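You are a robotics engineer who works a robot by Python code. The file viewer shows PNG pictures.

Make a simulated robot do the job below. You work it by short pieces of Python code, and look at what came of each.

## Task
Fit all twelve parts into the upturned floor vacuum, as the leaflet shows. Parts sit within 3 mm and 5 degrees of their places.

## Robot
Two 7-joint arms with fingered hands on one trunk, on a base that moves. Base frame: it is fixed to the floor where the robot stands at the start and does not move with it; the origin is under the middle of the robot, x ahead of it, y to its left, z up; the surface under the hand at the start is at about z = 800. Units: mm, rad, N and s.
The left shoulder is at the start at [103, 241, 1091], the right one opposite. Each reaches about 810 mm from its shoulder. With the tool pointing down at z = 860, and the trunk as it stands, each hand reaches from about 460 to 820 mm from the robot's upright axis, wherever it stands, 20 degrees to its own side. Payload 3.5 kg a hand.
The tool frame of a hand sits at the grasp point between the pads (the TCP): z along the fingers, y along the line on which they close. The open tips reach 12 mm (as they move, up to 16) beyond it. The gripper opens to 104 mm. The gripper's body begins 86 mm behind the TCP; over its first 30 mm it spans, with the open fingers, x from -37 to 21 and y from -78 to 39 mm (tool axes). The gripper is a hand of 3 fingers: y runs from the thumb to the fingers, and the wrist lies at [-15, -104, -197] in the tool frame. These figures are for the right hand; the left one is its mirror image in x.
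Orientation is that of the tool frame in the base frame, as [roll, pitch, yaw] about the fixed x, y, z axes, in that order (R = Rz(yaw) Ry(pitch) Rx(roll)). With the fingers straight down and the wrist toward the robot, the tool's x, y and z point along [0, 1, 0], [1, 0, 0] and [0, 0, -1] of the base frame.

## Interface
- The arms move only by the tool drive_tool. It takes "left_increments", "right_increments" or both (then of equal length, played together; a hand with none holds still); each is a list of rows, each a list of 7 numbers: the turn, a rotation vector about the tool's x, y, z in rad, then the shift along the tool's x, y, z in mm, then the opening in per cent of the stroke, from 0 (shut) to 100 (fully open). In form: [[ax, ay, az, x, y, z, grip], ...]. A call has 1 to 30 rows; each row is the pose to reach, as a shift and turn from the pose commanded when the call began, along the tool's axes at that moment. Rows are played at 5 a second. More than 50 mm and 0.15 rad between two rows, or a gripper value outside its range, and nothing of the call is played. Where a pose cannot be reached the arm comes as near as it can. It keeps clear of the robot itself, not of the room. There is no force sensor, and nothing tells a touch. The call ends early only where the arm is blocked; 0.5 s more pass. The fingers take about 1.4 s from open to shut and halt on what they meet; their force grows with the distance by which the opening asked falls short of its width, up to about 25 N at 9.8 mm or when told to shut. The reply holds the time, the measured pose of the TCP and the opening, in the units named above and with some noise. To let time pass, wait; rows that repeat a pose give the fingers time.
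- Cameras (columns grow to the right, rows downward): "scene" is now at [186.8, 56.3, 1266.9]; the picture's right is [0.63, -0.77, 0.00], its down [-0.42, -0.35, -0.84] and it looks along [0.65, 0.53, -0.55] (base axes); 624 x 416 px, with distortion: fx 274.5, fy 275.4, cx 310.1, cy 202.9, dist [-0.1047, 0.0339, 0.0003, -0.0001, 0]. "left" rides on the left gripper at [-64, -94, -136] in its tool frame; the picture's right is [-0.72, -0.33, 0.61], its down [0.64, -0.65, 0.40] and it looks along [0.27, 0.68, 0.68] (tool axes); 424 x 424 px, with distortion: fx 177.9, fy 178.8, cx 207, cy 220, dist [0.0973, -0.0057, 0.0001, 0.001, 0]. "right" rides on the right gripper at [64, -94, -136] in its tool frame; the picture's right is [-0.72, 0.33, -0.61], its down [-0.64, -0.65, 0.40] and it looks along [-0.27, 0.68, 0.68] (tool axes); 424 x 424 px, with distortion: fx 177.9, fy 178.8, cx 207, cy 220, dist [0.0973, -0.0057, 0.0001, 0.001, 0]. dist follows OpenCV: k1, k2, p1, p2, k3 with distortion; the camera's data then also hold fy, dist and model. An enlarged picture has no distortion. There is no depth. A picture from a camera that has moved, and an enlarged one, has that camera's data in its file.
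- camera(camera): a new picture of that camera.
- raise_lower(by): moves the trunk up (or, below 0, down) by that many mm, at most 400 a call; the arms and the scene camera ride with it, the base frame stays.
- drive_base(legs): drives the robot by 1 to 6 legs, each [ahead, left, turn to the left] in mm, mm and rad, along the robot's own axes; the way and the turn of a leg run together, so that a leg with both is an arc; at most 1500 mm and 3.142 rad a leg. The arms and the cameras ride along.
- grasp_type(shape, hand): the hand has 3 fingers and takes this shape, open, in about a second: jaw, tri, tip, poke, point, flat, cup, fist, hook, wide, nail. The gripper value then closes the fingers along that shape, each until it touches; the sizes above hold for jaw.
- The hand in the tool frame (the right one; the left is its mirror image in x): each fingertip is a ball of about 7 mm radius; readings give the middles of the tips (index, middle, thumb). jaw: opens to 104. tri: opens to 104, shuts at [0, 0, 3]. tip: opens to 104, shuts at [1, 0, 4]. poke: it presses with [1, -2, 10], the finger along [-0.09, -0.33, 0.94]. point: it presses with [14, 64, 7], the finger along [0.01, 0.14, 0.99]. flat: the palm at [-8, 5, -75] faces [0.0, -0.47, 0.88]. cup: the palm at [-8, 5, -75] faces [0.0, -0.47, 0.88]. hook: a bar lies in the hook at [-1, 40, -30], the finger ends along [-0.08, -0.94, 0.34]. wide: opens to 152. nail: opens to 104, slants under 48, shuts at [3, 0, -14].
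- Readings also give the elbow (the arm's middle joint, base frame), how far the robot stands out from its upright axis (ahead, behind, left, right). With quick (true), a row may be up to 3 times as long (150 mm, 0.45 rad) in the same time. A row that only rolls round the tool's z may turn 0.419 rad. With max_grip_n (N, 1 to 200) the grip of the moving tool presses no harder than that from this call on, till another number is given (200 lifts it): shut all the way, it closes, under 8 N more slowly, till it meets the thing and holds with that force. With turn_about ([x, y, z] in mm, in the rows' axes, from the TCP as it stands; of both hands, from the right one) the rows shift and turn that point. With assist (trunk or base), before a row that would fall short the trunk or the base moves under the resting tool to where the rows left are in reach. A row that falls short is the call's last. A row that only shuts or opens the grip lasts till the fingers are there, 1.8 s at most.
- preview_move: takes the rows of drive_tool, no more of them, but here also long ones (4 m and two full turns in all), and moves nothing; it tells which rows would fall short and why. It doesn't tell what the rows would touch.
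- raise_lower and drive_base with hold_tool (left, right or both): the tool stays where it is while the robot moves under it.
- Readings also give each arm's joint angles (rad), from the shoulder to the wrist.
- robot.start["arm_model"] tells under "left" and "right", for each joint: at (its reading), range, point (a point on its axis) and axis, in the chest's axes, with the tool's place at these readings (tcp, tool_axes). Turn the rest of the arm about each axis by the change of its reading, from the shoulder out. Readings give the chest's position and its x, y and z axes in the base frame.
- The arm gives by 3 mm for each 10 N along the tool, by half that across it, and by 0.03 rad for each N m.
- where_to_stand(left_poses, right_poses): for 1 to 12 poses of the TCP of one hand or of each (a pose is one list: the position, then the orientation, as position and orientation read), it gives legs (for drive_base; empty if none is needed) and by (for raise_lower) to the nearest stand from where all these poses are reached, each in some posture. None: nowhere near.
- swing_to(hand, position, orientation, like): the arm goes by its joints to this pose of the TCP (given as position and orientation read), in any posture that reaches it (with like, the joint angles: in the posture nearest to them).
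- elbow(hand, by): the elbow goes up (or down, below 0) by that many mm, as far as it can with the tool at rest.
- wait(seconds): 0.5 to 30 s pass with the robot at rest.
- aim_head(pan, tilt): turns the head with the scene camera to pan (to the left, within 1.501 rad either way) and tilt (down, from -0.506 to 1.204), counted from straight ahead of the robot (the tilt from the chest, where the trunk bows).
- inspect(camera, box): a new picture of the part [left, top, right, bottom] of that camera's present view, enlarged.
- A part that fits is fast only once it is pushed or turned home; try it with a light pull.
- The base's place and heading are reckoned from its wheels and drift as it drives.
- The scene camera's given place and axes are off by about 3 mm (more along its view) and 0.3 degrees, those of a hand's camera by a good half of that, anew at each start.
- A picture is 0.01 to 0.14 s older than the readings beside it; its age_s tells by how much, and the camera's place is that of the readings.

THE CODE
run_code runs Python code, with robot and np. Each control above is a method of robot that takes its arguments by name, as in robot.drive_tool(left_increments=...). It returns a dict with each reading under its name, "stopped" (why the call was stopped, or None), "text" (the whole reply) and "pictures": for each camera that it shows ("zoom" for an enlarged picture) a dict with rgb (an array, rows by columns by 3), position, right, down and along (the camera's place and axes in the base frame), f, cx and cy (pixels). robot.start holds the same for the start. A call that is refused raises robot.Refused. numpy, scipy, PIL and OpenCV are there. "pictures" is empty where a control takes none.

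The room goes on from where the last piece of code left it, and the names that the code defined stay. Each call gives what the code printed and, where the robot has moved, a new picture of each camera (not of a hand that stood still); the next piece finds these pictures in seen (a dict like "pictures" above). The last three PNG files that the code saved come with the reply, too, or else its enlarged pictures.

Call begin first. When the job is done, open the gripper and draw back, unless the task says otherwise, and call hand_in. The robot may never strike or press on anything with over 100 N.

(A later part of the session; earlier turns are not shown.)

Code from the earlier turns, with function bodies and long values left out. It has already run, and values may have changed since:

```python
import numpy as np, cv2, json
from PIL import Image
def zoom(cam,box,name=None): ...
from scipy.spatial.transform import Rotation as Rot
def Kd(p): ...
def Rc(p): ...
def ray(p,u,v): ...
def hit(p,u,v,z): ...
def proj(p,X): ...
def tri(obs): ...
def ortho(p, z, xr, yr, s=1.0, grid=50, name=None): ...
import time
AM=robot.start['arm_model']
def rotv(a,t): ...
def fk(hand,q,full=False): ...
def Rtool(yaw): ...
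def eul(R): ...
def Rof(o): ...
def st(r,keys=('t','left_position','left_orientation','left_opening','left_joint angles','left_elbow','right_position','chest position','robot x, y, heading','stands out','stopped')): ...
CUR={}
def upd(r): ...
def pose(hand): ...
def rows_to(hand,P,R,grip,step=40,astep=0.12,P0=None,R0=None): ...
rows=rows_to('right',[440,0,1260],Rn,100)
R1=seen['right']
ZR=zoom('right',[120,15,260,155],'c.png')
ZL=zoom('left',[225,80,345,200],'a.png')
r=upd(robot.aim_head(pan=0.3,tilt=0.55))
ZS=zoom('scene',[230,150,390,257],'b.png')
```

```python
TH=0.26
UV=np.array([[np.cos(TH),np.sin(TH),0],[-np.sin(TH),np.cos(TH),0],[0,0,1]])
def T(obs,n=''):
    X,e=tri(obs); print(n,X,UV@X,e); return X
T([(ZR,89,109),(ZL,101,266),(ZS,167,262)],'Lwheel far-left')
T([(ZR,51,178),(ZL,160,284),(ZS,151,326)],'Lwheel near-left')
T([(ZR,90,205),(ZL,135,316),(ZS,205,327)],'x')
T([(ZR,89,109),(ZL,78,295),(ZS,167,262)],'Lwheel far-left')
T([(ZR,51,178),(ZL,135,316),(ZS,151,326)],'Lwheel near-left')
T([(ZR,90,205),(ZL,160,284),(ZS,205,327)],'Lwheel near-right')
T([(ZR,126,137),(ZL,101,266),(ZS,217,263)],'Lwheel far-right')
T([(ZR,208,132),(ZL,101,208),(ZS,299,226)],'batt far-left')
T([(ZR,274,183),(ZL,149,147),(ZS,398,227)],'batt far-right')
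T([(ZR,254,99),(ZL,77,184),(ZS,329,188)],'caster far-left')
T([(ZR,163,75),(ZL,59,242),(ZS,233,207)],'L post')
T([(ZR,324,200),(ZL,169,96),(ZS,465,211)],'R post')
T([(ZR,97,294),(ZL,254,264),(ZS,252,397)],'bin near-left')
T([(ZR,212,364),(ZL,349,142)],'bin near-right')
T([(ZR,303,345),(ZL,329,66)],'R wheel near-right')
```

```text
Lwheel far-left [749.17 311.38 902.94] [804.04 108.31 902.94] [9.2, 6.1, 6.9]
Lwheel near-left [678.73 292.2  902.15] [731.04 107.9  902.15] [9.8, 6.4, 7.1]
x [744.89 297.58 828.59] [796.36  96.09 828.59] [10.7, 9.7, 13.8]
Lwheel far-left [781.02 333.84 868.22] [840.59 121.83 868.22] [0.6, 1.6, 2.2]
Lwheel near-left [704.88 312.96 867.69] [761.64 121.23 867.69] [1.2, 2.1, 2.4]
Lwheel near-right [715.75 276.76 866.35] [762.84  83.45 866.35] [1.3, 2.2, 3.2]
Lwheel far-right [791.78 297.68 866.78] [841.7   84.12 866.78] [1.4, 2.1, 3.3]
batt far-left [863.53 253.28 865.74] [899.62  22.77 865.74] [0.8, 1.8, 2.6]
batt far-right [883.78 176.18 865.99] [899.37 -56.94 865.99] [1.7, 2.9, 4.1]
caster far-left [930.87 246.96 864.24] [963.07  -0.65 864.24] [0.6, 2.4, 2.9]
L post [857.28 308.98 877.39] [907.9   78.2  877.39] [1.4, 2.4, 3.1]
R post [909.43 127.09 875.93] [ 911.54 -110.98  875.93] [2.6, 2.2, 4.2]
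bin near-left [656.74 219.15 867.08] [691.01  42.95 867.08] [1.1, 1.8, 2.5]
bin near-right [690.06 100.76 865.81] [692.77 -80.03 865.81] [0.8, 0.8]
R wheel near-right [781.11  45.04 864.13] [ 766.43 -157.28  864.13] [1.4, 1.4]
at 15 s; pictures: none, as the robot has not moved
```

```python
def rm(a,th):
    Kx=np.array([[0,-a[2],a[1]],[a[2],0,-a[0]],[-a[1],a[0],0]]); return np.eye(3)+np.sin(th)*Kx+(1-np.cos(th))*Kx@Kx
Z0={h:fk(h,np.zeros(7),True) for h in('left','right')}
print(Z0['left'])
def pk1(a,p,q):
    p=p-a*(a@p);q=q-a*(a@q); return np.arctan2(a@np.cross(p,q),p@q)
def dec3(a1,a2,a3,R):
    p=a3;q=R@a3; c=a1@a2
    al=(c*(a2@p)-a1@q)/(c*c-1); be=(c*(a1@q)-a2@p)/(c*c-1); n=np.cross(a1,a2)
    g2=(1-al*al-be*be-2*al*be*c)/(n@n)
    if g2<0: return []
    out=[]
    for g in(np.sqrt(g2),-np.sqrt(g2)):
        z=al*a1+be*a2+g*n; t2=pk1(a2,p,z);t1=pk1(a1,z,q)
        R3=(rm(a1,t1)@rm(a2,t2)).T@R; t3=pk1(a3,a2,R3@a2); out.append((t1,t2,t3))
    return out
def ik(hand,P,R,n=36):
    P0,R0,pts,ax=Z0[hand]; S=pts[1];W0=pts[5];E=pts[3]; rg=np.array(AM[hand]['range'])
    W=P+R@R0.T@(W0-P0); D=np.linalg.norm(W-S)
    qs=np.linspace(rg[3,0],rg[3,1],60)
    if hand not in ik.c: ik.c[hand]=np.array([np.linalg.norm(E+rm(ax[3],t)@(W0-E)-S) for t in qs])
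    ds=ik.c[hand]; i0=int(np.argmax(ds))
    if D>ds[i0] or D<ds[-1]: return []
    q4=np.interp(-D,-ds[i0:],qs[i0:]); R4=rm(ax[3],q4); w=E+R4@(W0-E)-S; w/=np.linalg.norm(w); d=(W-S)/D
    c=np.cross(w,d); Ra=rm(c/np.linalg.norm(c),np.arctan2(np.linalg.norm(c),w@d))
    sol=[]
    for ph in np.linspace(-np.pi,np.pi,n,endpoint=False):
        Rs=rm(d,ph)@Ra
        for a in dec3(ax[0],ax[1],ax[2],Rs):
            a=np.array(a); a=np.where(a<rg[:3,0],a+2*np.pi,a)
            if np.any(a<rg[:3,0]) or np.any(a>rg[:3,1]): continue
            for b in dec3(ax[4],ax[5],ax[6],(Rs@R4).T@R@R0.T):
                q=np.array(list(a)+[q4]+list(b)); m=np.min(np.minimum(q-rg[:,0],rg[:,1]-q))
                if m>0: sol.append((m,q,S+Rs@(E-S)))
    return sol
ik.c={}
def chest(ub,vb,hd,cz=1096):
    cx=np.interp(cz,[1034.6,1095.9,1157,1220],[112,86,63,45]); pit=np.interp(cz,[1034.6,1095.9,1157,1220],[.308,.235,.171,.12])
    Rz=Rot.from_euler('z',hd).as_matrix(); C=UV.T@np.array([ub,vb,0])+Rz@np.array([cx,0,cz]); return C,Rz@Rot.from_euler('y',pit).as_matrix()
def ikw(hand,P,R,ch,n=36):
    C,Rch=ch; return [(m,q,C+Rch@e) for m,q,e in ik(hand,Rch.T@(np.array(P)-C),Rch.T@R,n)]
s=ikw('left',[330.8,450.6,1136.4],Rtool(0),chest(-1.7,0,0),72)
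for m,q,e in s: print(round(m,2),q,e)
print(ik.c['left'].max())
```

```text
(array([ -15.42,  225.44, -800.28]), array([[ 0. ,  0.8, -0.6],
       [ 1. , -0. ,  0. ],
       [ 0. , -0.6, -0.8]]), array([[  20.  ,  173.5 ,    0.  ],
       [  20.  ,  240.5 ,    0.  ],
       [  19.97,  240.54,  -90.5 ],
       [  48.71,  240.51, -301.6 ],
       [  19.99,  240.51, -390.67],
       [  19.95,  240.49, -579.97],
       [  19.91,  240.57, -634.95]]), array([[ 0., -1.,  0.],
       [ 1.,  0., -0.],
       [ 0., -0.,  1.],
       [-0., -1., -0.],
       [ 0., -0.,  1.],
       [-0., -1., -0.],
       [ 0., -0.,  1.]]))
0.07 [ 2.9  -0.27  1.56  2.04 -2.01 -1.49 -1.75] [ 241.34  187.12 1356.03]
0.07 [ 2.9  -0.27  1.56  2.04  1.13  1.49  1.39] [ 241.34  187.12 1356.03]
0.13 [ 2.82 -0.27  1.49  2.04 -1.97 -1.56 -1.79] [ 258.98  188.01 1346.27]
0.13 [ 2.82 -0.27  1.49  2.04  1.17  1.56  1.36] [ 258.98  188.01 1346.27]
0.14 [ 2.75 -0.26  1.42  2.04 -1.93 -1.64 -1.81] [ 275.96  190.25 1335.59]
0.14 [ 2.75 -0.26  1.42  2.04  1.21  1.64  1.33] [ 275.96  190.25 1335.59]
0.16 [ 2.68 -0.25  1.35  2.04 -1.89 -1.71 -1.84] [ 292.15  193.82 1324.07]
0.16 [ 2.68 -0.25  1.35  2.04  1.25  1.71  1.3 ] [ 292.15  193.82 1324.07]
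0.17 [ 2.6  -0.23  1.29  2.04 -1.85 -1.78 -1.86] [ 307.42  198.69 1311.81]
0.17 [ 2.6  -0.23  1.29  2.04  1.29  1.78  1.28] [ 307.42  198.69 1311.81]
0.15 [ 2.53 -0.21  1.22  2.04 -1.82 -1.86 -1.88] [ 321.66  204.83 1298.88]
0.15 [ 2.53 -0.21  1.22  2.04  1.33  1.86  1.26] [ 321.66  204.83 1298.88]
0.08 [ 2.47 -0.18  1.16  2.04 -1.78 -1.93 -1.9 ] [ 334.75  212.18 1285.4 ]
0.08 [ 2.47 -0.18  1.16  2.04  1.36  1.93  1.24] [ 334.75  212.18 1285.4 ]
0.0 [ 2.4  -0.15  1.1   2.04 -1.75 -2.01 -1.92] [ 346.61  220.7  1271.47]
0.0 [ 2.4  -0.15  1.1   2.04  1.4   2.01  1.22] [ 346.61  220.7  1271.47]
0.03 [-0.36  1.48  1.69  2.04  1.76 -1.98  0.42] [ 102.12  543.   1095.12]
0.03 [-0.36  1.48  1.69  2.04 -1.38  1.98 -2.72] [ 102.12  543.   1095.12]
0.03 [ 2.78  1.66 -1.45  2.04  1.76 -1.98  0.42] [ 102.12  543.   1095.12]
0.03 [ 2.78  1.66 -1.45  2.04 -1.38  1.98 -2.72] [ 102.12  543.   1095.12]
0.1 [-1.01  1.45  2.29  2.04  1.79 -1.9   0.4 ] [  84.48  542.11 1104.88]
0.1 [-1.01  1.45  2.29  2.04 -1.35  1.9  -2.74] [  84.48  542.11 1104.88]
0.1 [ 2.13  1.69 -0.85  2.04  1.79 -1.9   0.4 ] [  84.48  542.11 1104.88]
0.1 [ 2.13  1.69 -0.85  2.04 -1.35  1.9  -2.74] [  84.48  542.11 1104.88]
0.18 [ 1.8   1.74 -0.58  2.04  1.83 -1.83  0.38] [  67.5   539.87 1115.56]
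0.18 [ 1.8   1.74 -0.58  2.04 -1.31  1.83 -2.76] [  67.5   539.87 1115.56]
0.25 [ 1.63  1.81 -0.46  2.04  1.87 -1.76  0.36] [  51.31  536.3  1127.08]
0.22 [ 1.63  1.81 -0.46  2.04 -1.28  1.76 -2.78] [  51.31  536.3  1127.08]
0.32 [ 1.51  1.87 -0.4   2.04  1.9  -1.68  0.34] [  36.04  531.43 1139.34]
0.2 [ 1.51  1.87 -0.4   2.04 -1.24  1.68 -2.8 ] [  36.04  531.43 1139.34]
0.4 [ 1.43  1.94 -0.37  2.04  1.94 -1.61  0.31] [  21.8   525.3  1152.27]
0.17 [ 1.43  1.94 -0.37  2.04 -1.2   1.61 -2.83] [  21.8   525.3  1152.27]
0.47 [ 1.37  2.   -0.36  2.04  1.98 -1.54  0.28] [   8.71  517.94 1165.75]
0.14 [ 1.37  2.   -0.36  2.04 -1.16  1.54 -2.86] [   8.71  517.94 1165.75]
0.47 [ 1.31  2.07 -0.36  2.04  2.03 -1.47  0.25] [  -3.15  509.42 1179.69]
0.11 [ 1.31  2.07 -0.36  2.04 -1.11  1.47 -2.89] [  -3.15  509.42 1179.69]
0.43 [ 1.26  2.14 -0.37  2.04  2.07 -1.4   0.21] [ -13.67  499.8  1193.97]
0.07 [ 1.26  2.14 -0.37  2.04 -1.07  1.4  -2.93] [ -13.67  499.8  1193.97]
0.36 [ 1.21  2.21 -0.38  2.04  2.12 -1.34  0.17] [ -22.78  489.16 1208.5 ]
0.03 [ 1.21  2.21 -0.38  2.04 -1.02  1.34 -2.97] [ -22.78  489.16 1208.5 ]
0.29 [ 1.17  2.27 -0.39  2.04  2.18 -1.27  0.13] [ -30.42  477.57 1223.15]
0.23 [ 1.13  2.34 -0.41  2.04  2.23 -1.21  0.08] [ -36.51  465.12 1237.83]
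0.16 [ 1.09  2.4  -0.43  2.04  2.3  -1.15  0.03] [ -41.02  451.92 1252.41]
0.1 [ 1.05  2.47 -0.46  2.04  2.36 -1.1  -0.03] [ -43.91  438.05 1266.79]
0.03 [ 1.01  2.53 -0.48  2.04  2.43 -1.04 -0.09] [ -45.16  423.62 1280.85]
582.8166238205158
at 15 s; pictures: none, as the robot has not moved
```

```python
def W(u,v,z): return UV.T@np.array([u,v,z],float)
d=np.deg2rad
places={'batt':(W(878,-17,872),[TH]),'wl':(W(802,102,885),[TH+d(90),TH-d(90)]),'wr':(W(803,-139,885),[TH+d(90),TH-d(90)]),'roll':(W(802,-17,860),[TH]),
'bin':(W(723,-18,870),[TH]),'filt':(W(723,-18,870),[TH+d(90),TH-d(90)]),'bl':(W(910,78,885),[TH]),'br':(W(911,-111,885),[TH,TH-d(40)]),'cast':(W(947,-17,885),[TH])}
picks={'pbatt':([360,465,850],[0,np.pi]),'pcov':([485,437,815],[d(100),d(-80)]),'pw1':([345,670,860],[0,np.pi]),'pw2':([745,660,860],[d(5)]),'proll':([660,740,820],[d(100),d(-80)]),
'pframe':([495,565,815],[d(98),d(-82)]),'pbin':([745,520,845],[d(6)]),'pfilt':([390,395,845],[d(110),d(-70)]),'plid':([460,680,815],[d(90),d(-90)]),'pb2':([660,635,815],[d(20)]),'pcast':([350,570,830],[0,d(45),d(90)])}
def score(ch,verbose=False):
    out={}
    for k,(P,ys) in {**places,**picks}.items():
        best=[]
        for y in ys:
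            s=[x for x in ikw('left',P,Rtool(y),ch,18) if (UV@x[2])[1]<660 and x[1][4]>-0.8 ]
            best.append(round(max([x[0] for x in s]),2) if s else -1)
        out[k]=best
    return out
t0=time.time()
for ub in(105,):
  for vb in(-100,0,100,200):
    for hd in(0.0,-0.3,-0.6):
        o=score(chest(ub,vb,hd)); print(ub,vb,hd,'FAIL',[k for k,v in o.items() if max(v)<0.08])
print(time.time()-t0)
```

```text
105 -100 0.0 FAIL ['cast', 'pw2', 'proll']
105 -100 -0.3 FAIL ['pw2', 'proll']
105 -100 -0.6 FAIL ['pw1', 'pw2', 'proll', 'pb2']
105 0 0.0 FAIL ['wr', 'br', 'cast', 'pw2', 'proll']
105 0 -0.3 FAIL []
105 0 -0.6 FAIL ['pw2', 'proll']
105 100 0.0 FAIL ['batt', 'wr', 'br', 'cast', 'pfilt', 'pcast']
105 100 -0.3 FAIL ['br', 'pfilt']
105 100 -0.6 FAIL ['pbatt', 'pfilt']
105 200 0.0 FAIL ['batt', 'wl', 'wr', 'roll', 'bl', 'br', 'cast', 'pcast']
105 200 -0.3 FAIL ['wr', 'br', 'cast', 'pbatt', 'pfilt', 'pcast']
105 200 -0.6 FAIL ['pbatt', 'pfilt', 'pcast']
11.340828895568848
at 15 s; pictures: none, as the robot has not moved
```

```python
for ub,vb,hd,cz in[(105,0,-0.3,1096),(105,30,-0.35,1096),(105,50,-0.4,1096),(105,30,-0.35,1050),(105,30,-0.35,1140),(115,30,-0.35,1096)]:
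    ch=chest(ub,vb,hd,cz); o=score(ch); print(ub,vb,hd,cz,'shoulder',UV@(ch[0]+ch[1]@np.array([20,240.5,0])),{k:[float(x) for x in v] for k,v in o.items()})
```

```text
105 0 -0.3 1096 shoulder [ 322.06  147.77 1091.35] {'batt': [0.75], 'wl': [0.15, 0.74], 'wr': [-1.0, 0.88], 'roll': [0.58], 'bin': [0.39], 'filt': [0.1, 0.79], 'bl': [0.77], 'br': [0.76, 0.85], 'cast': [0.91], 'pbatt': [0.09, 0.24], 'pcov': [0.07, 0.55], 'pw1': [0.5, 0.81], 'pw2': [0.51], 'proll': [0.58, -1.0], 'pframe': [0.38, 0.62], 'pbin': [0.94], 'pfilt': [-1.0, 0.22], 'plid': [0.67, -1.0], 'pb2': [0.81], 'pcast': [0.44, 0.21, 0.08]}
105 30 -0.35 1096 shoulder [ 329.18  166.74 1091.35] {'batt': [0.73], 'wl': [0.16, 0.78], 'wr': [-1.0, 0.89], 'roll': [0.55], 'bin': [0.4], 'filt': [0.08, 0.77], 'bl': [0.76], 'br': [0.76, 0.85], 'cast': [0.9], 'pbatt': [0.02, 0.18], 'pcov': [0.03, 0.55], 'pw1': [0.43, 0.85], 'pw2': [0.76], 'proll': [0.69, -1.0], 'pframe': [0.32, 0.55], 'pbin': [0.85], 'pfilt': [-1.0, 0.15], 'plid': [0.59, 0.18], 'pb2': [0.78], 'pcast': [0.41, 0.13, 0.01]}
105 50 -0.4 1096 shoulder [ 335.73  175.36 1091.35] {'batt': [0.72], 'wl': [0.18, 0.8], 'wr': [-1.0, 0.89], 'roll': [0.54], 'bin': [0.4], 'filt': [0.06, 0.75], 'bl': [0.71], 'br': [0.75, 0.88], 'cast': [0.89], 'pbatt': [-1.0, 0.14], 'pcov': [0.0, 0.5], 'pw1': [0.37, 0.86], 'pw2': [0.87], 'proll': [0.8, -1.0], 'pframe': [0.28, 0.49], 'pbin': [0.79], 'pfilt': [-1.0, 0.11], 'plid': [0.54, 0.3], 'pb2': [0.77], 'pcast': [0.41, 0.09, -1.0]}
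105 30 -0.35 1050 shoulder [ 344.93  155.73 1044.29] {'batt': [0.64], 'wl': [0.16, 0.73], 'wr': [-1.0, 0.89], 'roll': [0.46], 'bin': [0.32], 'filt': [0.05, 0.68], 'bl': [0.63], 'br': [0.67, 0.94], 'cast': [0.8], 'pbatt': [0.03, 0.14], 'pcov': [-1.0, 0.47], 'pw1': [0.33, 0.79], 'pw2': [0.84], 'proll': [0.77, -1.0], 'pframe': [0.25, 0.43], 'pbin': [0.76], 'pfilt': [-1.0, 0.13], 'plid': [0.55, 0.15], 'pb2': [0.74], 'pcast': [0.35, 0.13, -1.0]}
105 30 -0.35 1140 shoulder [ 315.76  176.11 1136.25] {'batt': [0.82], 'wl': [0.2, 0.82], 'wr': [-1.0, 0.86], 'roll': [0.64], 'bin': [0.5], 'filt': [0.12, 0.87], 'bl': [0.86], 'br': [0.68, 0.62], 'cast': [0.74], 'pbatt': [0.04, 0.25], 'pcov': [0.14, 0.53], 'pw1': [0.57, 0.73], 'pw2': [0.62], 'proll': [0.6, -1.0], 'pframe': [0.41, 0.67], 'pbin': [1.01], 'pfilt': [-1.0, 0.2], 'plid': [0.65, -1.0], 'pb2': [0.88], 'pcast': [0.47, 0.16, 0.06]}
115 30 -0.35 1096 shoulder [ 339.18  166.74 1091.35] {'batt': [0.7], 'wl': [0.15, 0.78], 'wr': [-1.0, 0.92], 'roll': [0.53], 'bin': [0.37], 'filt': [0.06, 0.72], 'bl': [0.77], 'br': [0.72, 0.94], 'cast': [0.87], 'pbatt': [0.01, 0.15], 'pcov': [-1.0, 0.51], 'pw1': [0.4, 0.87], 'pw2': [0.85], 'proll': [0.8, -1.0], 'pframe': [0.28, 0.52], 'pbin': [0.82], 'pfilt': [-1.0, 0.13], 'plid': [0.56, 0.25], 'pb2': [0.77], 'pcast': [0.41, 0.12, -1.0]}
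at 15 s; pictures: none, as the robot has not moved
```

```python
r=upd(robot.drive_base(legs=[[93,45,0],[0,0,-0.33]])); st(r)
r=upd(robot.raise_lower(by=-35)); st(r)
r=upd(robot.aim_head(pan=0.95,tilt=0.7))
print(r['chest axes'],r['right_joint angles'])
```

```text
{'t': 17.1, 'left_position': [551.2, 363.6, 1197.2], 'left_orientation': [-3.142, 0.001, 1.239], 'left_opening': 103.8, 'left_joint angles': [0.429, 1.497, 0.81, 2.009, 1.695, -1.981, 0.422], 'left_elbow': [363.3, 525.1, 1156.4], 'right_position': [505.2, -97.3, 1261.4], 'chest position': [149.9, 24.5, 1156.0], 'robot x, y, heading': [93.1, 43.4, -0.325], 'stands out': [525.0, 240.0, 605.0, 294.0], 'stopped': None}
{'t': 18.2, 'left_position': [550.7, 362.3, 1162.2], 'left_orientation': [-3.14, 0.003, 1.238], 'left_opening': 103.8, 'left_joint angles': [0.358, 1.485, 0.955, 2.026, 1.716, -2.018, 0.433], 'left_elbow': [370.0, 521.3, 1118.1], 'right_position': [504.7, -98.4, 1225.7], 'chest position': [161.6, 19.8, 1122.0], 'robot x, y, heading': [93.0, 43.3, -0.325], 'stands out': [524.0, 240.0, 605.0, 296.0], 'stopped': None}
[[0.9258, -0.3176, -0.2051], [0.3245, 0.9459, 0.0], [0.194, -0.0666, 0.9787]] [2.468, 0.019, -1.485, 0.932, 2.066, -2.009, 1.049]
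at 20 s; pictures: scene, right, left
```

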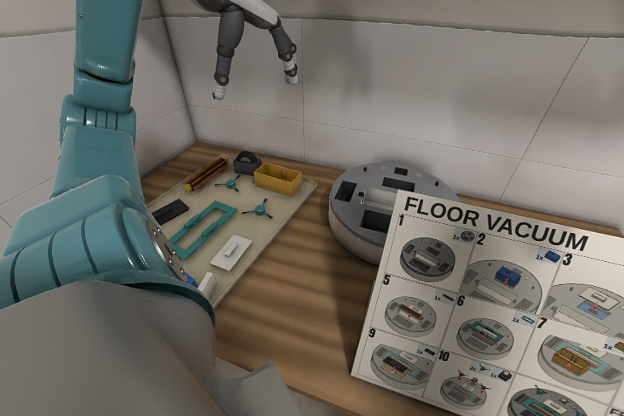

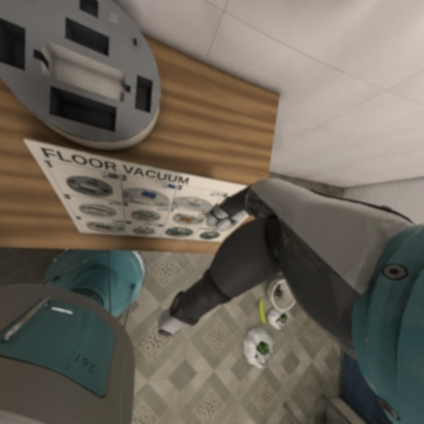

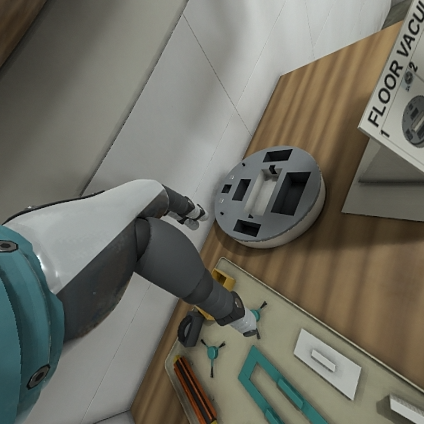

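```python
def tuv(P): return UV@np.array(P,float)
def RT(psi_deg,tilt_y=0,tilt_x=0):
    return Rtool(TH+d(psi_deg))@Rot.from_euler('y',d(tilt_y)).as_matrix()@Rot.from_euler('x',d(tilt_x)).as_matrix()
LF=[np.array([417,95,803.]),np.array([534,-318,803.]),np.array([563,135,1062.])]
def dleaf(X):
    a=LF[1]-LF[0];b=LF[2]-LF[0];X=np.atleast_2d(X)-LF[0]
    s=np.clip(X@a/(a@a),0,1);t=np.clip(X@b/(b@b),0,1)
    return np.linalg.norm(X-s[:,None]*a-t[:,None]*b,axis=1).min()
def wrist(hand,P,R): return P+R@np.array([15 if hand=='left' else -15,-104,-197.])
def campos(hand,P,R): return P+R@np.array([-64 if hand=='left' else 64,-94,-136.])
def clear(hand,P=None,R=None,E=None):
    if P is None: P,R=pose(hand)
    w=wrist(hand,P,R); t=np.linspace(0,1,20)[:,None]
    o={'wrist':dleaf(w),'cam':dleaf(campos(hand,P,R)),'hand':dleaf(w+(P-w)*t)}
    if E is not None: o['forearm']=dleaf(E+(w-E)*t)
    return {k:int(v) for k,v in o.items()}
def rep(hand='left'):
    P,R=pose(hand); Rt=UV@R
    print(hand,'uvz',tuv(P),'psi %.1f'%np.degrees(np.arctan2(Rt[1,1],Rt[0,1])),'zaxis',np.round(Rt[:,2],3).tolist(),'open',CUR[hand+'_opening'],'elbow',tuv(CUR[hand+'_elbow']).round(),'q',CUR[hand+'_joint angles'],'leaf',clear(hand,P,R,np.array(CUR[hand+'_elbow'])),'stop',CUR.get('stopped'))
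GR={'left':100,'right':100}
def play(hand,rows,**kw):
    for i in range(0,1):
        r=upd(robot.drive_tool(**{hand+'_increments':rows},**kw))
    if r['stopped']: print('STOPPED',r['stopped'])
    return r
def go(P,R,hand='left',grip=None,step=35,astep=0.11,fix=0,check=True,**kw):
    if grip is not None: GR[hand]=grip
    P=np.array(P,float)
    rows=rows_to(hand,P,R,GR[hand],step,astep)
    if len(rows)>30:
        P0,R0=pose(hand); rv=Rot.from_matrix(R0.T@R).as_rotvec()
        go((P+P0)/2,R0@Rot.from_rotvec(rv/2).as_matrix(),hand,None,step,astep,0,check,**kw)
        return go(P,R,hand,None,step,astep,fix,check,**kw)
    if check:
        t=robot.preview_move(**{hand+'_increments':rows})['text']
        if 'every row is in reach' not in t: raise RuntimeError(t)
    r=play(hand,rows,**kw)
    if r['stopped']: raise RuntimeError(r['stopped'])
    for i in range(fix):
        P0,R0=pose(hand)
        if np.linalg.norm(P0-P)<0.35 and Rot.from_matrix(R0.T@R).magnitude()<0.003: break
        r=play(hand,rows_to(hand,P,R,GR[hand]),**kw)
    return r
def mosaic(cam,pts,mag=4.0,pad=4):
    # high resolution pinhole picture that covers the 3D points pts
    base=robot.camera(camera=cam)['pictures'][cam]
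    H,Wd=base['rgb'].shape[:2]
    uv=proj(base,pts); uv=uv[uv[:,0]>-5000]
    x0,y0=np.maximum(uv.min(0)-pad,0); x1,y1=np.minimum(uv.max(0)+pad,[Wd,H])
    tw,th=Wd/mag,H/mag; nx=max(1,int(np.ceil((x1-x0-4)/(tw-6)))); ny=max(1,int(np.ceil((y1-y0-4)/(th-6))))
    tiles=[]
    for cy in (np.linspace(y0+th/2,y1-th/2,ny) if ny>1 else [(y0+y1)/2]):
        for cx in (np.linspace(x0+tw/2,x1-tw/2,nx) if nx>1 else [(x0+x1)/2]):
            l=int(round(np.clip(cx-tw/2,0,Wd-tw)));t=int(round(np.clip(cy-th/2,0,H-th)))
            tiles.append(robot.inspect(camera=cam,box=[l,t,min(Wd,l+int(tw)),min(H,t+int(th))])['pictures']['zoom'])
    f=base['f']*mag
    ex=np.array([[(-p['cx'])/p['f'],(-p['cy'])/p['f'],(p['rgb'].shape[1]-1-p['cx'])/p['f'],(p['rgb'].shape[0]-1-p['cy'])/p['f']] for p in tiles])
    a0,b0=ex[:,0].min(),ex[:,1].min();a1,b1=ex[:,2].max(),ex[:,3].max()
    w,h=int((a1-a0)*f),int((b1-b0)*f); acc=np.zeros((h,w,3),np.float32);wt=np.zeros((h,w),np.float32)
    for p in tiles:
        s=p['f']/f; M=np.array([[s,0,a0*p['f']+p['cx']],[0,s,b0*p['f']+p['cy']]])
        hh,ww=p['rgb'].shape[:2]
        m=np.minimum.outer(np.minimum(np.arange(hh)+1,hh-np.arange(hh)),np.minimum(np.arange(ww)+1,ww-np.arange(ww))).astype(np.float32).clip(0,30)
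        m2=cv2.warpAffine(m,M,(w,h),flags=cv2.INTER_LINEAR|cv2.WARP_INVERSE_MAP)
        acc+=cv2.warpAffine(p['rgb'].astype(np.float32),M,(w,h),flags=cv2.INTER_CUBIC|cv2.WARP_INVERSE_MAP,borderMode=cv2.BORDER_REPLICATE)*m2[...,None]; wt+=m2
    o={'rgb':(acc/np.maximum(wt,1e-6)[...,None]).clip(0,255).astype(np.uint8),'f':f,'cx':-a0*f,'cy':-b0*f,'cam':cam,'base':base,'n':len(tiles)}
    for k in('position','right','down','along'): o[k]=np.mean([p[k] for p in tiles+[base]],0)
    o['spread']=np.std([p['position'] for p in tiles+[base]],0)
    o['tool']={h:pose(h) for h in('left','right')}
    return o
def ortu(p,z,ur,vr,s=2.0,grid=20,name=None,gam=1.0,F=None):
    F=F or (lambda X:X@UV)
    us=ur[1]-np.arange(int((ur[1]-ur[0])*s))/s; vs=vr[1]-np.arange(int((vr[1]-vr[0])*s))/s
    V,U=np.meshgrid(vs,us)
    uv=proj(p,F(np.stack([U.ravel(),V.ravel(),np.full(U.size,z)],1))).astype(np.float32)
    im=cv2.remap(p['rgb'],uv[:,0].reshape(U.shape),uv[:,1].reshape(U.shape),cv2.INTER_CUBIC)
    if gam!=1: im=(255*(im/255.)**gam).astype(np.uint8)
    if grid:
        ov=im.copy()
        for x in np.arange(np.ceil(ur[0]/grid)*grid,ur[1],grid):
            r=int(round((ur[1]-x)*s)); cv2.line(ov,(0,r),(im.shape[1],r),(255,255,0),1)
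        for y in np.arange(np.ceil(vr[0]/grid)*grid,vr[1],grid):
            c=int(round((vr[1]-y)*s)); cv2.line(ov,(c,0),(c,im.shape[0]),(255,255,0),1)
        im=cv2.addWeighted(ov,.22,im,.78,0)
        for x in np.arange(np.ceil(ur[0]/grid)*grid,ur[1],grid): cv2.putText(im,str(int(x)),(0,int(round((ur[1]-x)*s))-2),0,.35,(255,255,0),1)
        for y in np.arange(np.ceil(vr[0]/grid)*grid,vr[1],grid): cv2.putText(im,str(int(y)),(int(round((vr[1]-y)*s))+2,10),0,.35,(255,255,0),1)
    if name: Image.fromarray(im).save(name)
    return im
def save(im,name,gam=1.0,maxw=1100):
    if isinstance(im,dict): im=im['rgb']
    if gam!=1: im=(255*(im/255.)**gam).astype(np.uint8)
    if max(im.shape[:2])>maxw:
        s=maxw/max(im.shape[:2]); im=cv2.resize(im,None,fx=s,fy=s,interpolation=cv2.INTER_AREA); print(name,'scaled',round(s,3))
    Image.fromarray(im).save(name)
rep()
go(W(760,150,1050),RT(-20)); rep()
VP=np.array([W(825+165*np.cos(a),-17+165*np.sin(a),866) for a in np.linspace(0,6.28,24)])
t0=time.time(); M1=mosaic('left',VP,4); print(time.time()-t0,M1['n'],M1['spread'],M1['rgb'].shape)
save(M1,'a.png'); ortu(M1,866,(650,1000),(-190,160),2.4,20,'b.png');
```

```text
left uvz [ 625.67  208.66 1161.8 ] psi -34.0 zaxis [-0.002, -0.002, -1.0] open 103.8 elbow [ 494.  407. 1117.] q [0.358, 1.484, 0.955, 2.026, 1.714, -2.018, 0.431] leaf {'wrist': 418, 'cam': 331, 'hand': 248, 'forearm': 401} stop None
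left uvz [ 759.41  151.25 1048.6 ] psi -20.0 zaxis [0.001, 0.004, -1.0] open 103.8 elbow [ 501.  402. 1142.] q [0.079, 1.611, 0.538, 1.927, 1.384, -1.408, 0.602] leaf {'wrist': 295, 'cam': 196, 'hand': 240, 'forearm': 295} stop None
5.766485691070557 4 [0. 0. 0.] (702, 738, 3)
at 21 s; pictures: scene, left, a.png, b.png
```

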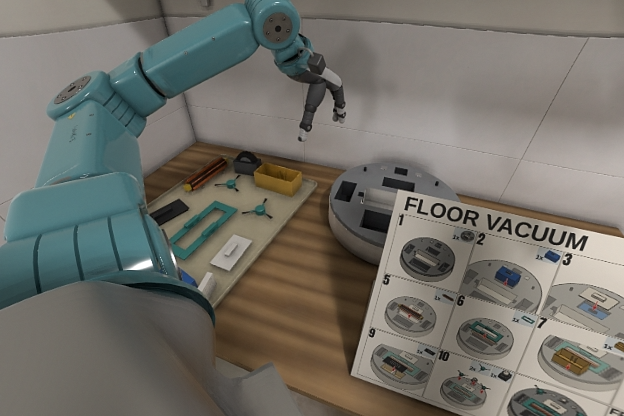

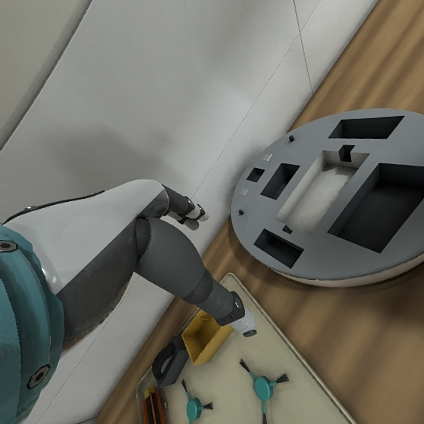

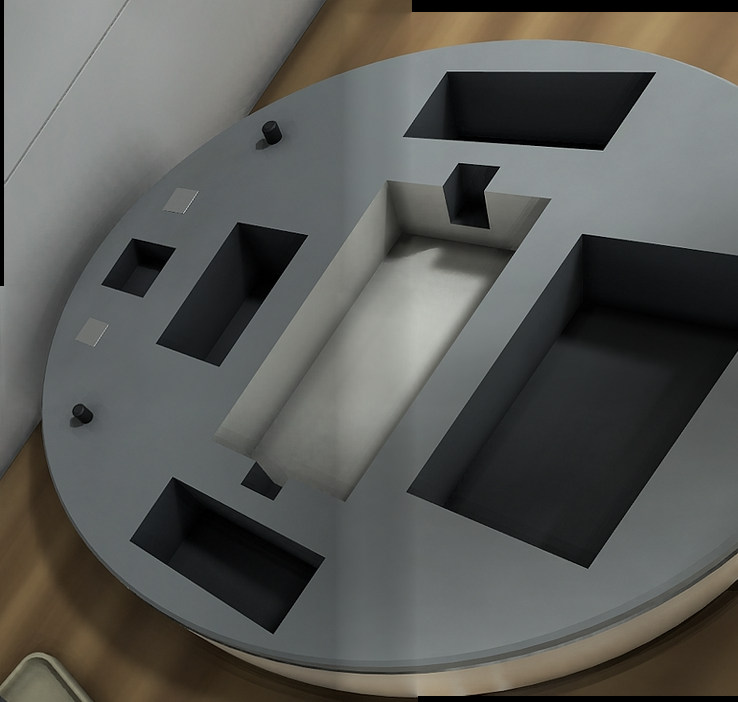

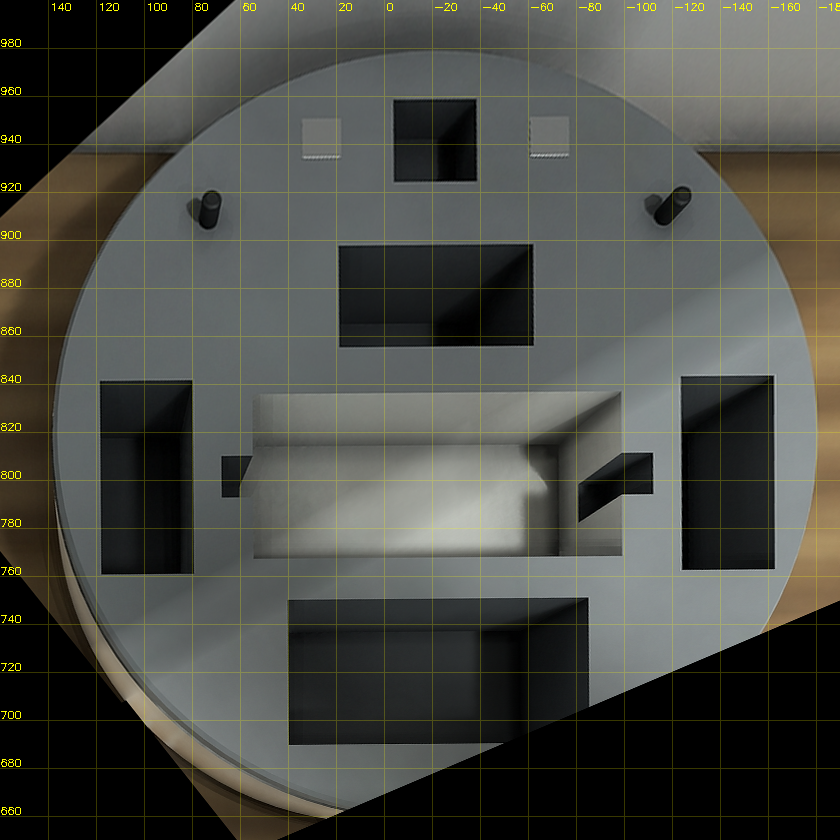

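```python
VIEWS=[M1]
for P,R in[(W(820,70,990),RT(10)),(W(860,10,970),RT(-30)),(W(830,-20,980),RT(-85)),(W(760,60,1030),RT(-70,0,15)),(W(760,110,960),RT(-45,0,-15))]:
    print(clear('left',P,R))
    go(P,R); robot.wait(seconds=0.5); upd(robot.wait(seconds=0.5)); rep()
    VIEWS.append(mosaic('left',VP,4))
ims=[ortu(m,866,(650,1000),(-190,160),1.05,0) for m in VIEWS]
save(np.vstack([np.hstack(ims[:3]),np.hstack(ims[3:])]),'a.png',maxw=1200)
```

```text
{'wrist': 201, 'cam': 172, 'hand': 196}
left uvz [819.5   69.46 991.3 ] psi 10.2 zaxis [-0.0, -0.003, -1.0] open 103.8 elbow [ 557.  290. 1246.] q [-0.473, 2.173, 0.583, 1.726, 1.342, -1.175, 1.452] leaf {'wrist': 202, 'cam': 172, 'hand': 196, 'forearm': 202} stop None
{'wrist': 241, 'cam': 174, 'hand': 237}
left uvz [859.57   9.65 972.  ] psi -30.1 zaxis [0.003, -0.003, -1.0] open 103.8 elbow [ 580.  269. 1213.] q [-0.712, 2.187, 0.744, 1.436, 1.663, -0.77, 0.51] leaf {'wrist': 241, 'cam': 173, 'hand': 237, 'forearm': 234} stop None
{'wrist': 298, 'cam': 204, 'hand': 255}
left uvz [830.57 -20.   978.1 ] psi -84.9 zaxis [-0.002, 0.001, -1.0] open 103.8 elbow [ 599.  234. 1177.] q [-1.054, 2.253, 1.162, 1.007, 2.328, -1.124, -0.941] leaf {'wrist': 298, 'cam': 204, 'hand': 256, 'forearm': 248} stop None
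{'wrist': 286, 'cam': 191, 'hand': 197}
left uvz [ 758.36   57.47 1024.3 ] psi -70.1 zaxis [-0.089, 0.249, -0.964] open 103.8 elbow [ 562.  305. 1215.] q [-0.644, 2.053, 0.946, 1.487, 2.002, -1.278, -0.342] leaf {'wrist': 280, 'cam': 185, 'hand': 195, 'forearm': 275} stop None
{'wrist': 263, 'cam': 174, 'hand': 225}
left uvz [761.24 111.86 966.2 ] psi -45.1 zaxis [0.182, -0.185, -0.966] open 103.8 elbow [ 469.  425. 1080.] q [-0.539, 1.379, 0.878, 2.007, 1.398, -0.843, 0.122] leaf {'wrist': 267, 'cam': 177, 'hand': 227, 'forearm': 267} stop None
at 35 s; pictures: scene, left, a.png
```

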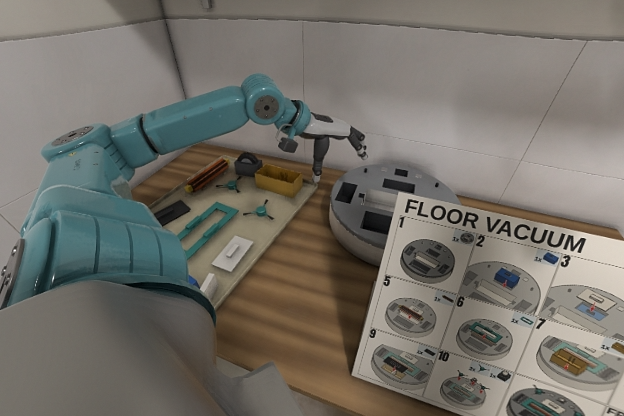

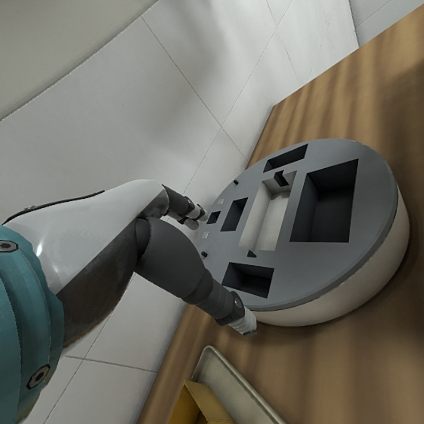

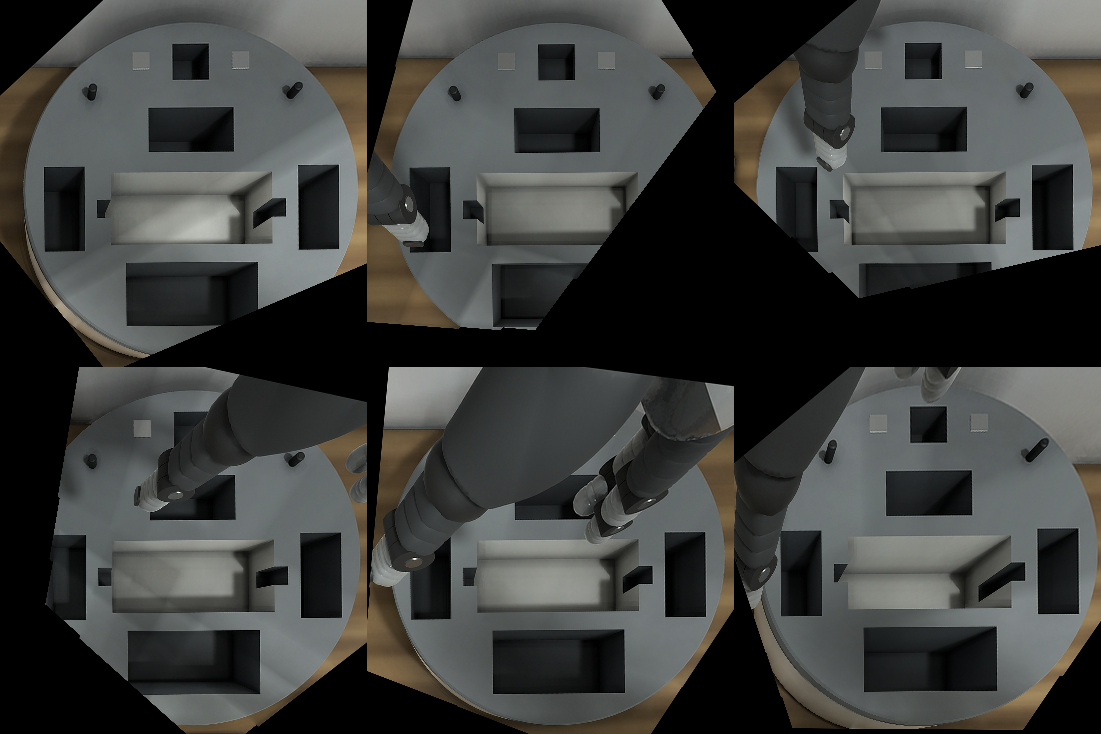

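```python
from scipy.optimize import least_squares
from scipy.ndimage import map_coordinates, gaussian_filter1d
HE={'left':np.zeros(6),'right':np.zeros(6),'scene':np.zeros(6)}
def cor(p,he=None):
    he=HE[p['cam']] if he is None else he
    R=Rc(p); U,_,Vt=np.linalg.svd(R); R=U@Vt
    q=dict(p); q['position']=np.array(p['position'])+R.T@he[:3]
    R2=Rot.from_rotvec(he[3:]/1000).as_matrix()@R
    q['right'],q['down'],q['along']=R2; return q
def vacF(vp):
    c,s=np.cos(vp[2]),np.sin(vp[2]); A=np.array([[c,s,0],[-s,c,0],[0,0,1]])
    return lambda X:(np.array(X,float)@A+np.array([vp[0],vp[1],vp[3]]))@UV
VAC=np.array([820,-21,0.008,866.])
RECT={'wl':[-58,22,101,139.5],'wr':[-58,22,-141,-102],'batt':[36,78,-41,40],'cast':[104.5,138.5,-17.5,17],'bin':[-130,-69.5,-63,62],'roll':[-52,16,-77,76]}
def gray(p):
    if 'g' not in p: p['g']=p['rgb'].astype(np.float32).mean(2)
    return p['g']
def edge_find(p,F,A,B,nrm,rng=3,sp=3.0,pol=0,he=None,wid=1.2):
    # points on the segment A-B (model frame), searched along nrm; pol=+1: brighter toward +nrm
    g=gray(p); pc=cor(p,he); A=np.array(A,float);B=np.array(B,float);nrm=np.array(nrm,float)
    Ln=np.linalg.norm(B-A); e=(B-A)/Ln; out=[]; ts=np.arange(-rng,rng+.01,0.1)
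    for s in np.arange(2,Ln-1.9,sp):
        X=A+e*s+ts[:,None,None]*nrm+np.linspace(-wid,wid,5)[None,:,None]*e
        uv=proj(pc,F(X.reshape(-1,3)))
        if uv.min()<3 or uv[:,0].max()>g.shape[1]-3 or uv[:,1].max()>g.shape[0]-3: continue
        pr=map_coordinates(g,[uv[:,1],uv[:,0]],order=1).reshape(len(ts),5)
        if pr.min()<=0.01: continue
        pr=pr.mean(1); gr=gaussian_filter1d(pr,2,order=1)*10
        sc=np.abs(gr) if pol==0 else gr*pol
        i=int(np.argmax(sc))
        if i<3 or i>len(ts)-4 or sc[i]<8: continue
        t=ts[i]+0.05*(sc[i-1]-sc[i+1])/(sc[i-1]-2*sc[i]+sc[i+1]-1e-9)
        out.append((proj(pc,F([A+e*s+t*nrm]))[0],t,sc[i]))
    return out
def collect(views,rng):
    obs=[];F=vacF(VAC)
    for vi,p in enumerate(views):
        for k,(a0,a1,b0,b1) in RECT.items():
            for j,(A,B,n) in enumerate([((a0,b0,0),(a0,b1,0),(-1,0,0)),((a1,b0,0),(a1,b1,0),(1,0,0)),((a0,b0,0),(a1,b0,0),(0,-1,0)),((a0,b1,0),(a1,b1,0),(0,1,0))]):
                o=edge_find(p,F,A,B,n,rng,3,0 if k=='roll' else 1)
                if len(o)<4: continue
                t=np.array([x[1] for x in o]); m=np.median(t); ok=np.abs(t-m)<0.7
                if ok.sum()<4 or ok.mean()<0.5: continue
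                obs.append((vi,k,j,np.array([x[0] for x,y in zip(o,ok) if y])))
    return obs
def hitv(pc,uv,vp,h=0):
    w=np.c_[(uv[:,0]-pc['cx'])/pc['f'],(uv[:,1]-pc['cy'])/pc['f'],np.ones(len(uv))]@Rc(pc); o=pc['position']
    X=(o+w*((vp[3]+h-o[2])/w[:,2])[:,None])@UV.T-np.array([vp[0],vp[1],vp[3]])
    c,s=np.cos(vp[2]),np.sin(vp[2]); return X@np.array([[c,s,0],[-s,c,0],[0,0,1]]).T
def bundle(views,obs,perview=0.0):
    global VAC
    ks=list(RECT); nv=len(views)
    def unp(x): return np.array([VAC[0],VAC[1],x[0],x[1]]),x[2:8],x[8:8+4*len(ks)].reshape(-1,4)
    def res(x):
        vp,he,rc=unp(x); pcs=[cor(p,he) for p in views]; out=[]
        for vi,k,j,uv in obs: out.append(hitv(pcs[vi],uv,vp)[:,j//2]-rc[ks.index(k),j])
        res.l=out
        return np.concatenate(out+[he[:3]/2*0.3,he[3:]/3*0.3])
    x0=np.r_[VAC[2],VAC[3],HE['left'],np.array([RECT[k] for k in ks]).ravel()]
    s=least_squares(res,x0,loss='soft_l1',f_scale=0.3,x_scale='jac'); res(s.x)
    VAC,HE['left'],rc=unp(s.x)
    for k,r_ in zip(ks,rc): RECT[k]=r_.tolist()
    print('VAC',VAC,round(VAC[2],4),'HE',HE['left'],'rms',np.sqrt(np.mean(s.fun**2)).round(3))
    for vi in range(nv):
        print(vi,[ (round(float(np.median(np.concatenate([r_ for r_,o in zip(res.l,obs) if o[0]==vi and o[2]//2==ax]))),2)) for ax in(0,1)],round(float(np.std(np.concatenate([r_ for r_,o in zip(res.l,obs) if o[0]==vi]))),2))
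for rng in(4,2,1.2):
    obs=collect(VIEWS,rng); bundle(VIEWS,obs)
for k,v in RECT.items(): print(k,np.array(v),'centre',np.array([v[0]+v[1],v[2]+v[3]])/2,'size',np.array([v[1]-v[0],v[3]-v[2]]))
```

```text
VAC [820.   -21.     0.01 874.63] 0.0093 HE [-2.96 -1.29 -4.68 -2.1  -0.63  2.09] rms 0.241
0 [-0.02, -0.03] 0.11
1 [0.0, -0.53] 0.25
2 [0.09, 0.54] 0.24
3 [-0.1, -0.29] 0.23
4 [0.09, 0.09] 0.15
5 [-0.07, -0.07] 0.11
VAC [820.   -21.     0.01 875.21] 0.0095 HE [-3.44 -1.75 -4.99 -1.11 -1.06  2.17] rms 0.279
0 [-0.04, 0.1] 0.14
1 [0.04, -0.56] 0.29
2 [0.13, 0.52] 0.23
3 [-0.07, -0.24] 0.22
4 [0.16, 0.14] 0.15
5 [-0.17, -0.23] 0.24
VAC [820.   -21.     0.01 875.22] 0.0094 HE [-3.42 -1.76 -5.05 -1.19 -0.99  2.05] rms 0.266
0 [-0.04, 0.09] 0.13
1 [0.04, -0.56] 0.28
2 [0.12, 0.53] 0.24
3 [-0.07, -0.23] 0.13
4 [0.16, 0.14] 0.12
5 [-0.17, -0.23] 0.23
wl [-60.07  19.87 100.8  139.23] centre [-20.1  120.01] size [79.94 38.43]
wr [ -60.1    20.07 -139.75 -101.26] centre [ -20.01 -120.5 ] size [80.17 38.49]
batt [ 33.05  75.05 -40.62  39.98] centre [54.05 -0.32] size [42.  80.6]
cast [101.22 135.1  -17.63  16.77] centre [118.16  -0.43] size [33.88 34.4 ]
bin [-131.18  -71.16  -62.58   62.14] centre [-101.17   -0.22] size [ 60.02 124.72]
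roll [-54.11  13.98 -76.51  76.14] centre [-20.07  -0.19] size [ 68.09 152.66]
at 35 s; pictures: none, as the robot has not moved
```

```python
def bundle2(views,obs,st=0.4,sr=1.5):
    global VAC
    ks=list(RECT); nv=len(views); n0=8+4*len(ks)
    def unp(x): return np.array([VAC[0],VAC[1],x[0],x[1]]),x[2:8],x[8:n0].reshape(-1,4),x[n0:].reshape(nv,6)
    def res(x):
        vp,he,rc,pv=unp(x); pcs=[cor(p,he+e) for p,e in zip(views,pv)]; out=[]
        for vi,k,j,uv in obs: out.append(hitv(pcs[vi],uv,vp)[:,j//2]-rc[ks.index(k),j])
        res.l=out
        return np.concatenate([np.tanh(o/0.4)*0.4/0.1/np.sqrt(len(o)/2) for o in out]+[he[:3]/[1.7,1.7,3],he[3:]/3,(pv[:,:3]/st).ravel(),(pv[:,3:]/sr).ravel()])
    x0=np.r_[VAC[2],VAC[3],HE['left'],np.array([RECT[k] for k in ks]).ravel(),np.zeros(6*nv)]
    s=least_squares(res,x0,x_scale='jac'); res(s.x)
    VAC,HE['left'],rc,pv=unp(s.x)
    for k,r_ in zip(ks,rc): RECT[k]=r_.tolist()
    sd=np.sqrt(np.diag(np.linalg.inv(s.jac.T@s.jac)))
    print('VAC',VAC,round(VAC[2],4),'HE',HE['left'],'sd',sd[1:8],'rms',np.std(np.concatenate(res.l)).round(3)); print(pv)
    return pv
pv=bundle2(VIEWS,obs)
for k,v in RECT.items(): print(k,np.array(v),'centre',np.array([v[0]+v[1],v[2]+v[3]])/2,'size',np.array([v[1]-v[0],v[3]-v[2]]))
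for m in VIEWS:
    P,R=m['tool']['left']; print(R.T@(m['position']-P), (Rc(m)@R).ravel().round(4).tolist())
```

```text
VAC [820.   -21.     0.01 873.8 ] 0.008 HE [-2.14 -1.67 -3.02  0.88 -1.43 -0.55] sd [1.06 0.66 0.56 0.88 1.26 1.06 1.3 ] rms 0.05
[[-0.19 -0.65 -0.18  0.55 -0.16  0.63]
 [-0.41  0.35 -0.13  0.1   0.38  0.1 ]
 [ 0.35 -0.03  0.36  0.18 -1.44 -0.44]
 [ 0.1   0.12 -0.41  0.51 -0.4  -0.27]
 [-0.18 -0.27  0.18 -0.65  0.22 -0.62]
 [ 0.21  0.4   0.13 -0.47  1.03  0.47]]
wl [-60.08  19.62 100.72 138.94] centre [-20.23 119.83] size [79.7  38.22]
wr [ -60.07   19.62 -138.57 -100.39] centre [ -20.23 -119.48] size [79.69 38.18]
batt [ 32.66  74.41 -39.89  40.22] centre [53.53  0.17] size [41.76 80.1 ]
cast [100.43 134.21 -16.93  17.25] centre [117.32   0.16] size [33.78 34.18]
bin [-130.89  -71.11  -61.78   62.19] centre [-101.     0.2] size [ 59.79 123.97]
roll [-54.13  13.67 -75.79  76.16] centre [-20.23   0.19] size [ 67.8  151.95]
[ -63.19  -94.5  -134.6 ] [-0.7198, -0.3278, 0.612, 0.6415, -0.6512, 0.4057, 0.2655, 0.6846, 0.6789]
[ -64.98  -93.95 -135.85] [-0.7195, -0.3261, 0.6132, 0.6406, -0.6528, 0.4046, 0.2683, 0.6839, 0.6786]
[ -63.87  -95.34 -136.08] [-0.7183, -0.3244, 0.6154, 0.6413, -0.6515, 0.4051, 0.2696, 0.6857, 0.6761]
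[ -63.74  -93.97 -136.22] [-0.7184, -0.3276, 0.6137, 0.6415, -0.6531, 0.4024, 0.269, 0.6828, 0.6793]
[ -62.88  -95.68 -136.  ] [-0.7199, -0.3247, 0.6136, 0.6398, -0.6531, 0.4051, 0.2691, 0.6842, 0.6778]
[ -63.77  -92.95 -136.86] [-0.7198, -0.3271, 0.6125, 0.6404, -0.6536, 0.4034, 0.2683, 0.6826, 0.6798]
at 35 s; pictures: none, as the robot has not moved
```

```python
for i in range(6):
    r=robot.wait(seconds=0.5); c=robot.camera(camera='left'); p=c['pictures']['left']
    P=np.array(r['left_position']);R=Rof(r['left_orientation'])
    print(r['t'],r['left_position'],r['left_orientation'],p['position'],R.T@(p['position']-P),c.get('left_position'),p['age_s'])
print(c.keys(), c['text'])
print(VIEWS[-1]['position'],VIEWS[-1]['tool']['left'][0])
```

```text
35.6 [706.9, 303.8, 966.2] [2.879, 0.001, 1.043] [ 566.6  311.9 1074.3] [ -63.77  -92.95 -136.86] None 0.032
36.1 [706.9, 303.8, 966.2] [2.879, 0.001, 1.043] [ 566.6  311.9 1074.3] [ -63.77  -92.95 -136.86] None 0.041
36.6 [706.9, 303.8, 966.2] [2.879, 0.001, 1.043] [ 566.6  311.9 1074.3] [ -63.77  -92.95 -136.86] None 0.05
37.1 [706.9, 303.8, 966.2] [2.879, 0.001, 1.043] [ 566.6  311.9 1074.3] [ -63.77  -92.95 -136.86] None 0.026
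37.6 [706.9, 303.8, 966.2] [2.879, 0.001, 1.043] [ 566.6  311.9 1074.3] [ -63.77  -92.95 -136.86] None 0.035
38.1 [706.9, 303.8, 966.2] [2.879, 0.001, 1.043] [ 566.6  311.9 1074.3] [ -63.77  -92.95 -136.86] None 0.044
dict_keys(['stopped', 'text', 'taken', 'pictures']) taken
[ 566.6  311.9 1074.3] [706.9 303.8 966.2]
at 38 s; pictures: scene
```

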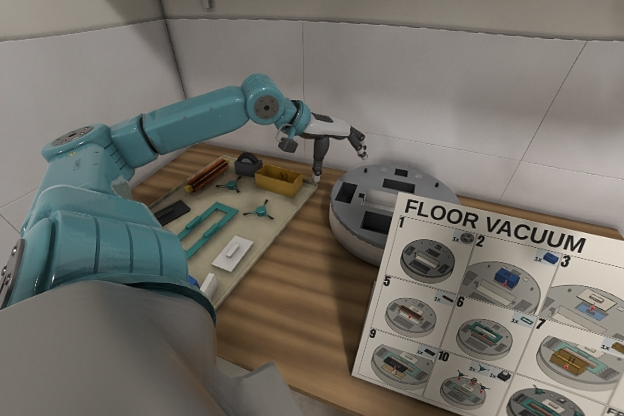

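```python
for P,R in[(W(780,90,1000),RT(-40,25,0)),(W(800,60,990),RT(-40,-25,10))]:
    print(clear('left',P,R))
    go(P,R); upd(robot.wait(seconds=0.5)); rep()
    VIEWS.append(mosaic('left',VP,4))
for rng in(2.5,1.2):
    obs=collect(VIEWS,rng); pv=bundle2(VIEWS,obs)
for k,v in RECT.items(): print(k,np.array(v),'centre',np.array([v[0]+v[1],v[2]+v[3]])/2,'size',np.array([v[1]-v[0],v[3]-v[2]]))
go(W(700,420,1030),RT(-20)); upd(robot.wait(seconds=0.5)); rep()
TP=np.array([W(u,v,z) for u in(420,660,900) for v in(190,400,620) for z in(800,860)])
T1=mosaic('left',TP,4); save(T1,'a.png'); ortu(cor(T1),805,(400,940),(160,640),1.8,20,'b.png');
```

```text
{'wrist': 186, 'cam': 100, 'hand': 174}
left uvz [ 780.62   90.56 1001.6 ] psi -40.0 zaxis [0.267, 0.324, -0.908] open 103.8 elbow [ 542.  361. 1180.] q [-0.55, 1.84, 0.871, 2.021, 1.101, -1.223, 0.518] leaf {'wrist': 189, 'cam': 101, 'hand': 176, 'forearm': 189} stop None
{'wrist': 327, 'cam': 230, 'hand': 244}
left uvz [800.46  61.28 989.3 ] psi -44.3 zaxis [-0.396, -0.208, -0.894] open 103.8 elbow [ 565.  316. 1179.] q [-0.848, 1.972, 1.0, 1.237, 2.267, -1.122, -0.112] leaf {'wrist': 327, 'cam': 230, 'hand': 245, 'forearm': 307} stop None
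VAC [820.   -21.     0.01 873.05] 0.0077 HE [-1.7  -1.19 -1.58  0.47 -1.56 -0.6 ] sd [0.64 0.43 0.4  0.61 1.06 0.9  1.08] rms 0.377
[[-0.01 -0.66  0.02  0.77 -0.23  0.46]
 [-0.35  0.38 -0.15  0.54  0.25 -0.13]
 [ 0.4   0.28  0.13  0.62 -1.57 -0.69]
 [ 0.02 -0.31  0.11 -0.61  0.15  0.09]
 [-0.19 -0.11  0.32 -0.27  0.3  -0.9 ]
 [ 0.27  0.66 -0.05 -0.14  1.05  0.28]
 [ 0.01  0.04  0.35  0.52 -0.57  0.53]
 [-0.25 -0.34 -0.75 -1.32  0.23  0.21]]
VAC [820.   -21.     0.01 873.02] 0.0084 HE [-1.69 -1.26 -1.72  0.94 -1.35 -0.26] sd [0.65 0.43 0.41 0.62 1.07 0.92 1.09] rms 0.056
[[-0.03 -0.65 -0.04  0.79 -0.24  0.48]
 [-0.34  0.43 -0.1   0.39  0.46 -0.09]
 [ 0.43  0.32  0.14  0.42 -1.19 -0.62]
 [ 0.03 -0.24  0.04 -0.47  0.01 -0.13]
 [-0.19 -0.13  0.32 -0.43  0.17 -0.72]
 [ 0.26  0.68 -0.1  -0.29  0.97  0.33]
 [-0.02  0.03  0.35  0.62 -0.77  0.46]
 [-0.24 -0.51 -0.63 -0.78  0.25  0.22]]
wl [-59.8   19.7  100.9  139.03] centre [-20.05 119.97] size [79.5  38.13]
wr [ -59.81   19.68 -137.78  -99.7 ] centre [ -20.07 -118.74] size [79.49 38.08]
batt [ 32.68  74.33 -39.33  40.57] centre [53.51  0.62] size [41.64 79.9 ]
cast [100.29 133.97 -16.44  17.66] centre [117.13   0.61] size [33.69 34.1 ]
bin [-130.45  -70.81  -61.17   62.47] centre [-100.63    0.65] size [ 59.64 123.63]
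roll [-53.87  13.76 -75.14  76.4 ] centre [-20.06   0.63] size [ 67.63 151.54]
left uvz [ 699.32  419.   1030.3 ] psi -20.2 zaxis [-0.004, -0.001, -1.0] open 103.8 elbow [ 403.  442. 1037.] q [-0.511, 1.091, 1.595, 1.649, 1.349, -1.749, -0.246] leaf {'wrist': 511, 'cam': 419, 'hand': 450, 'forearm': 477} stop None
at 47 s; pictures: scene, left, a.png, b.png
```

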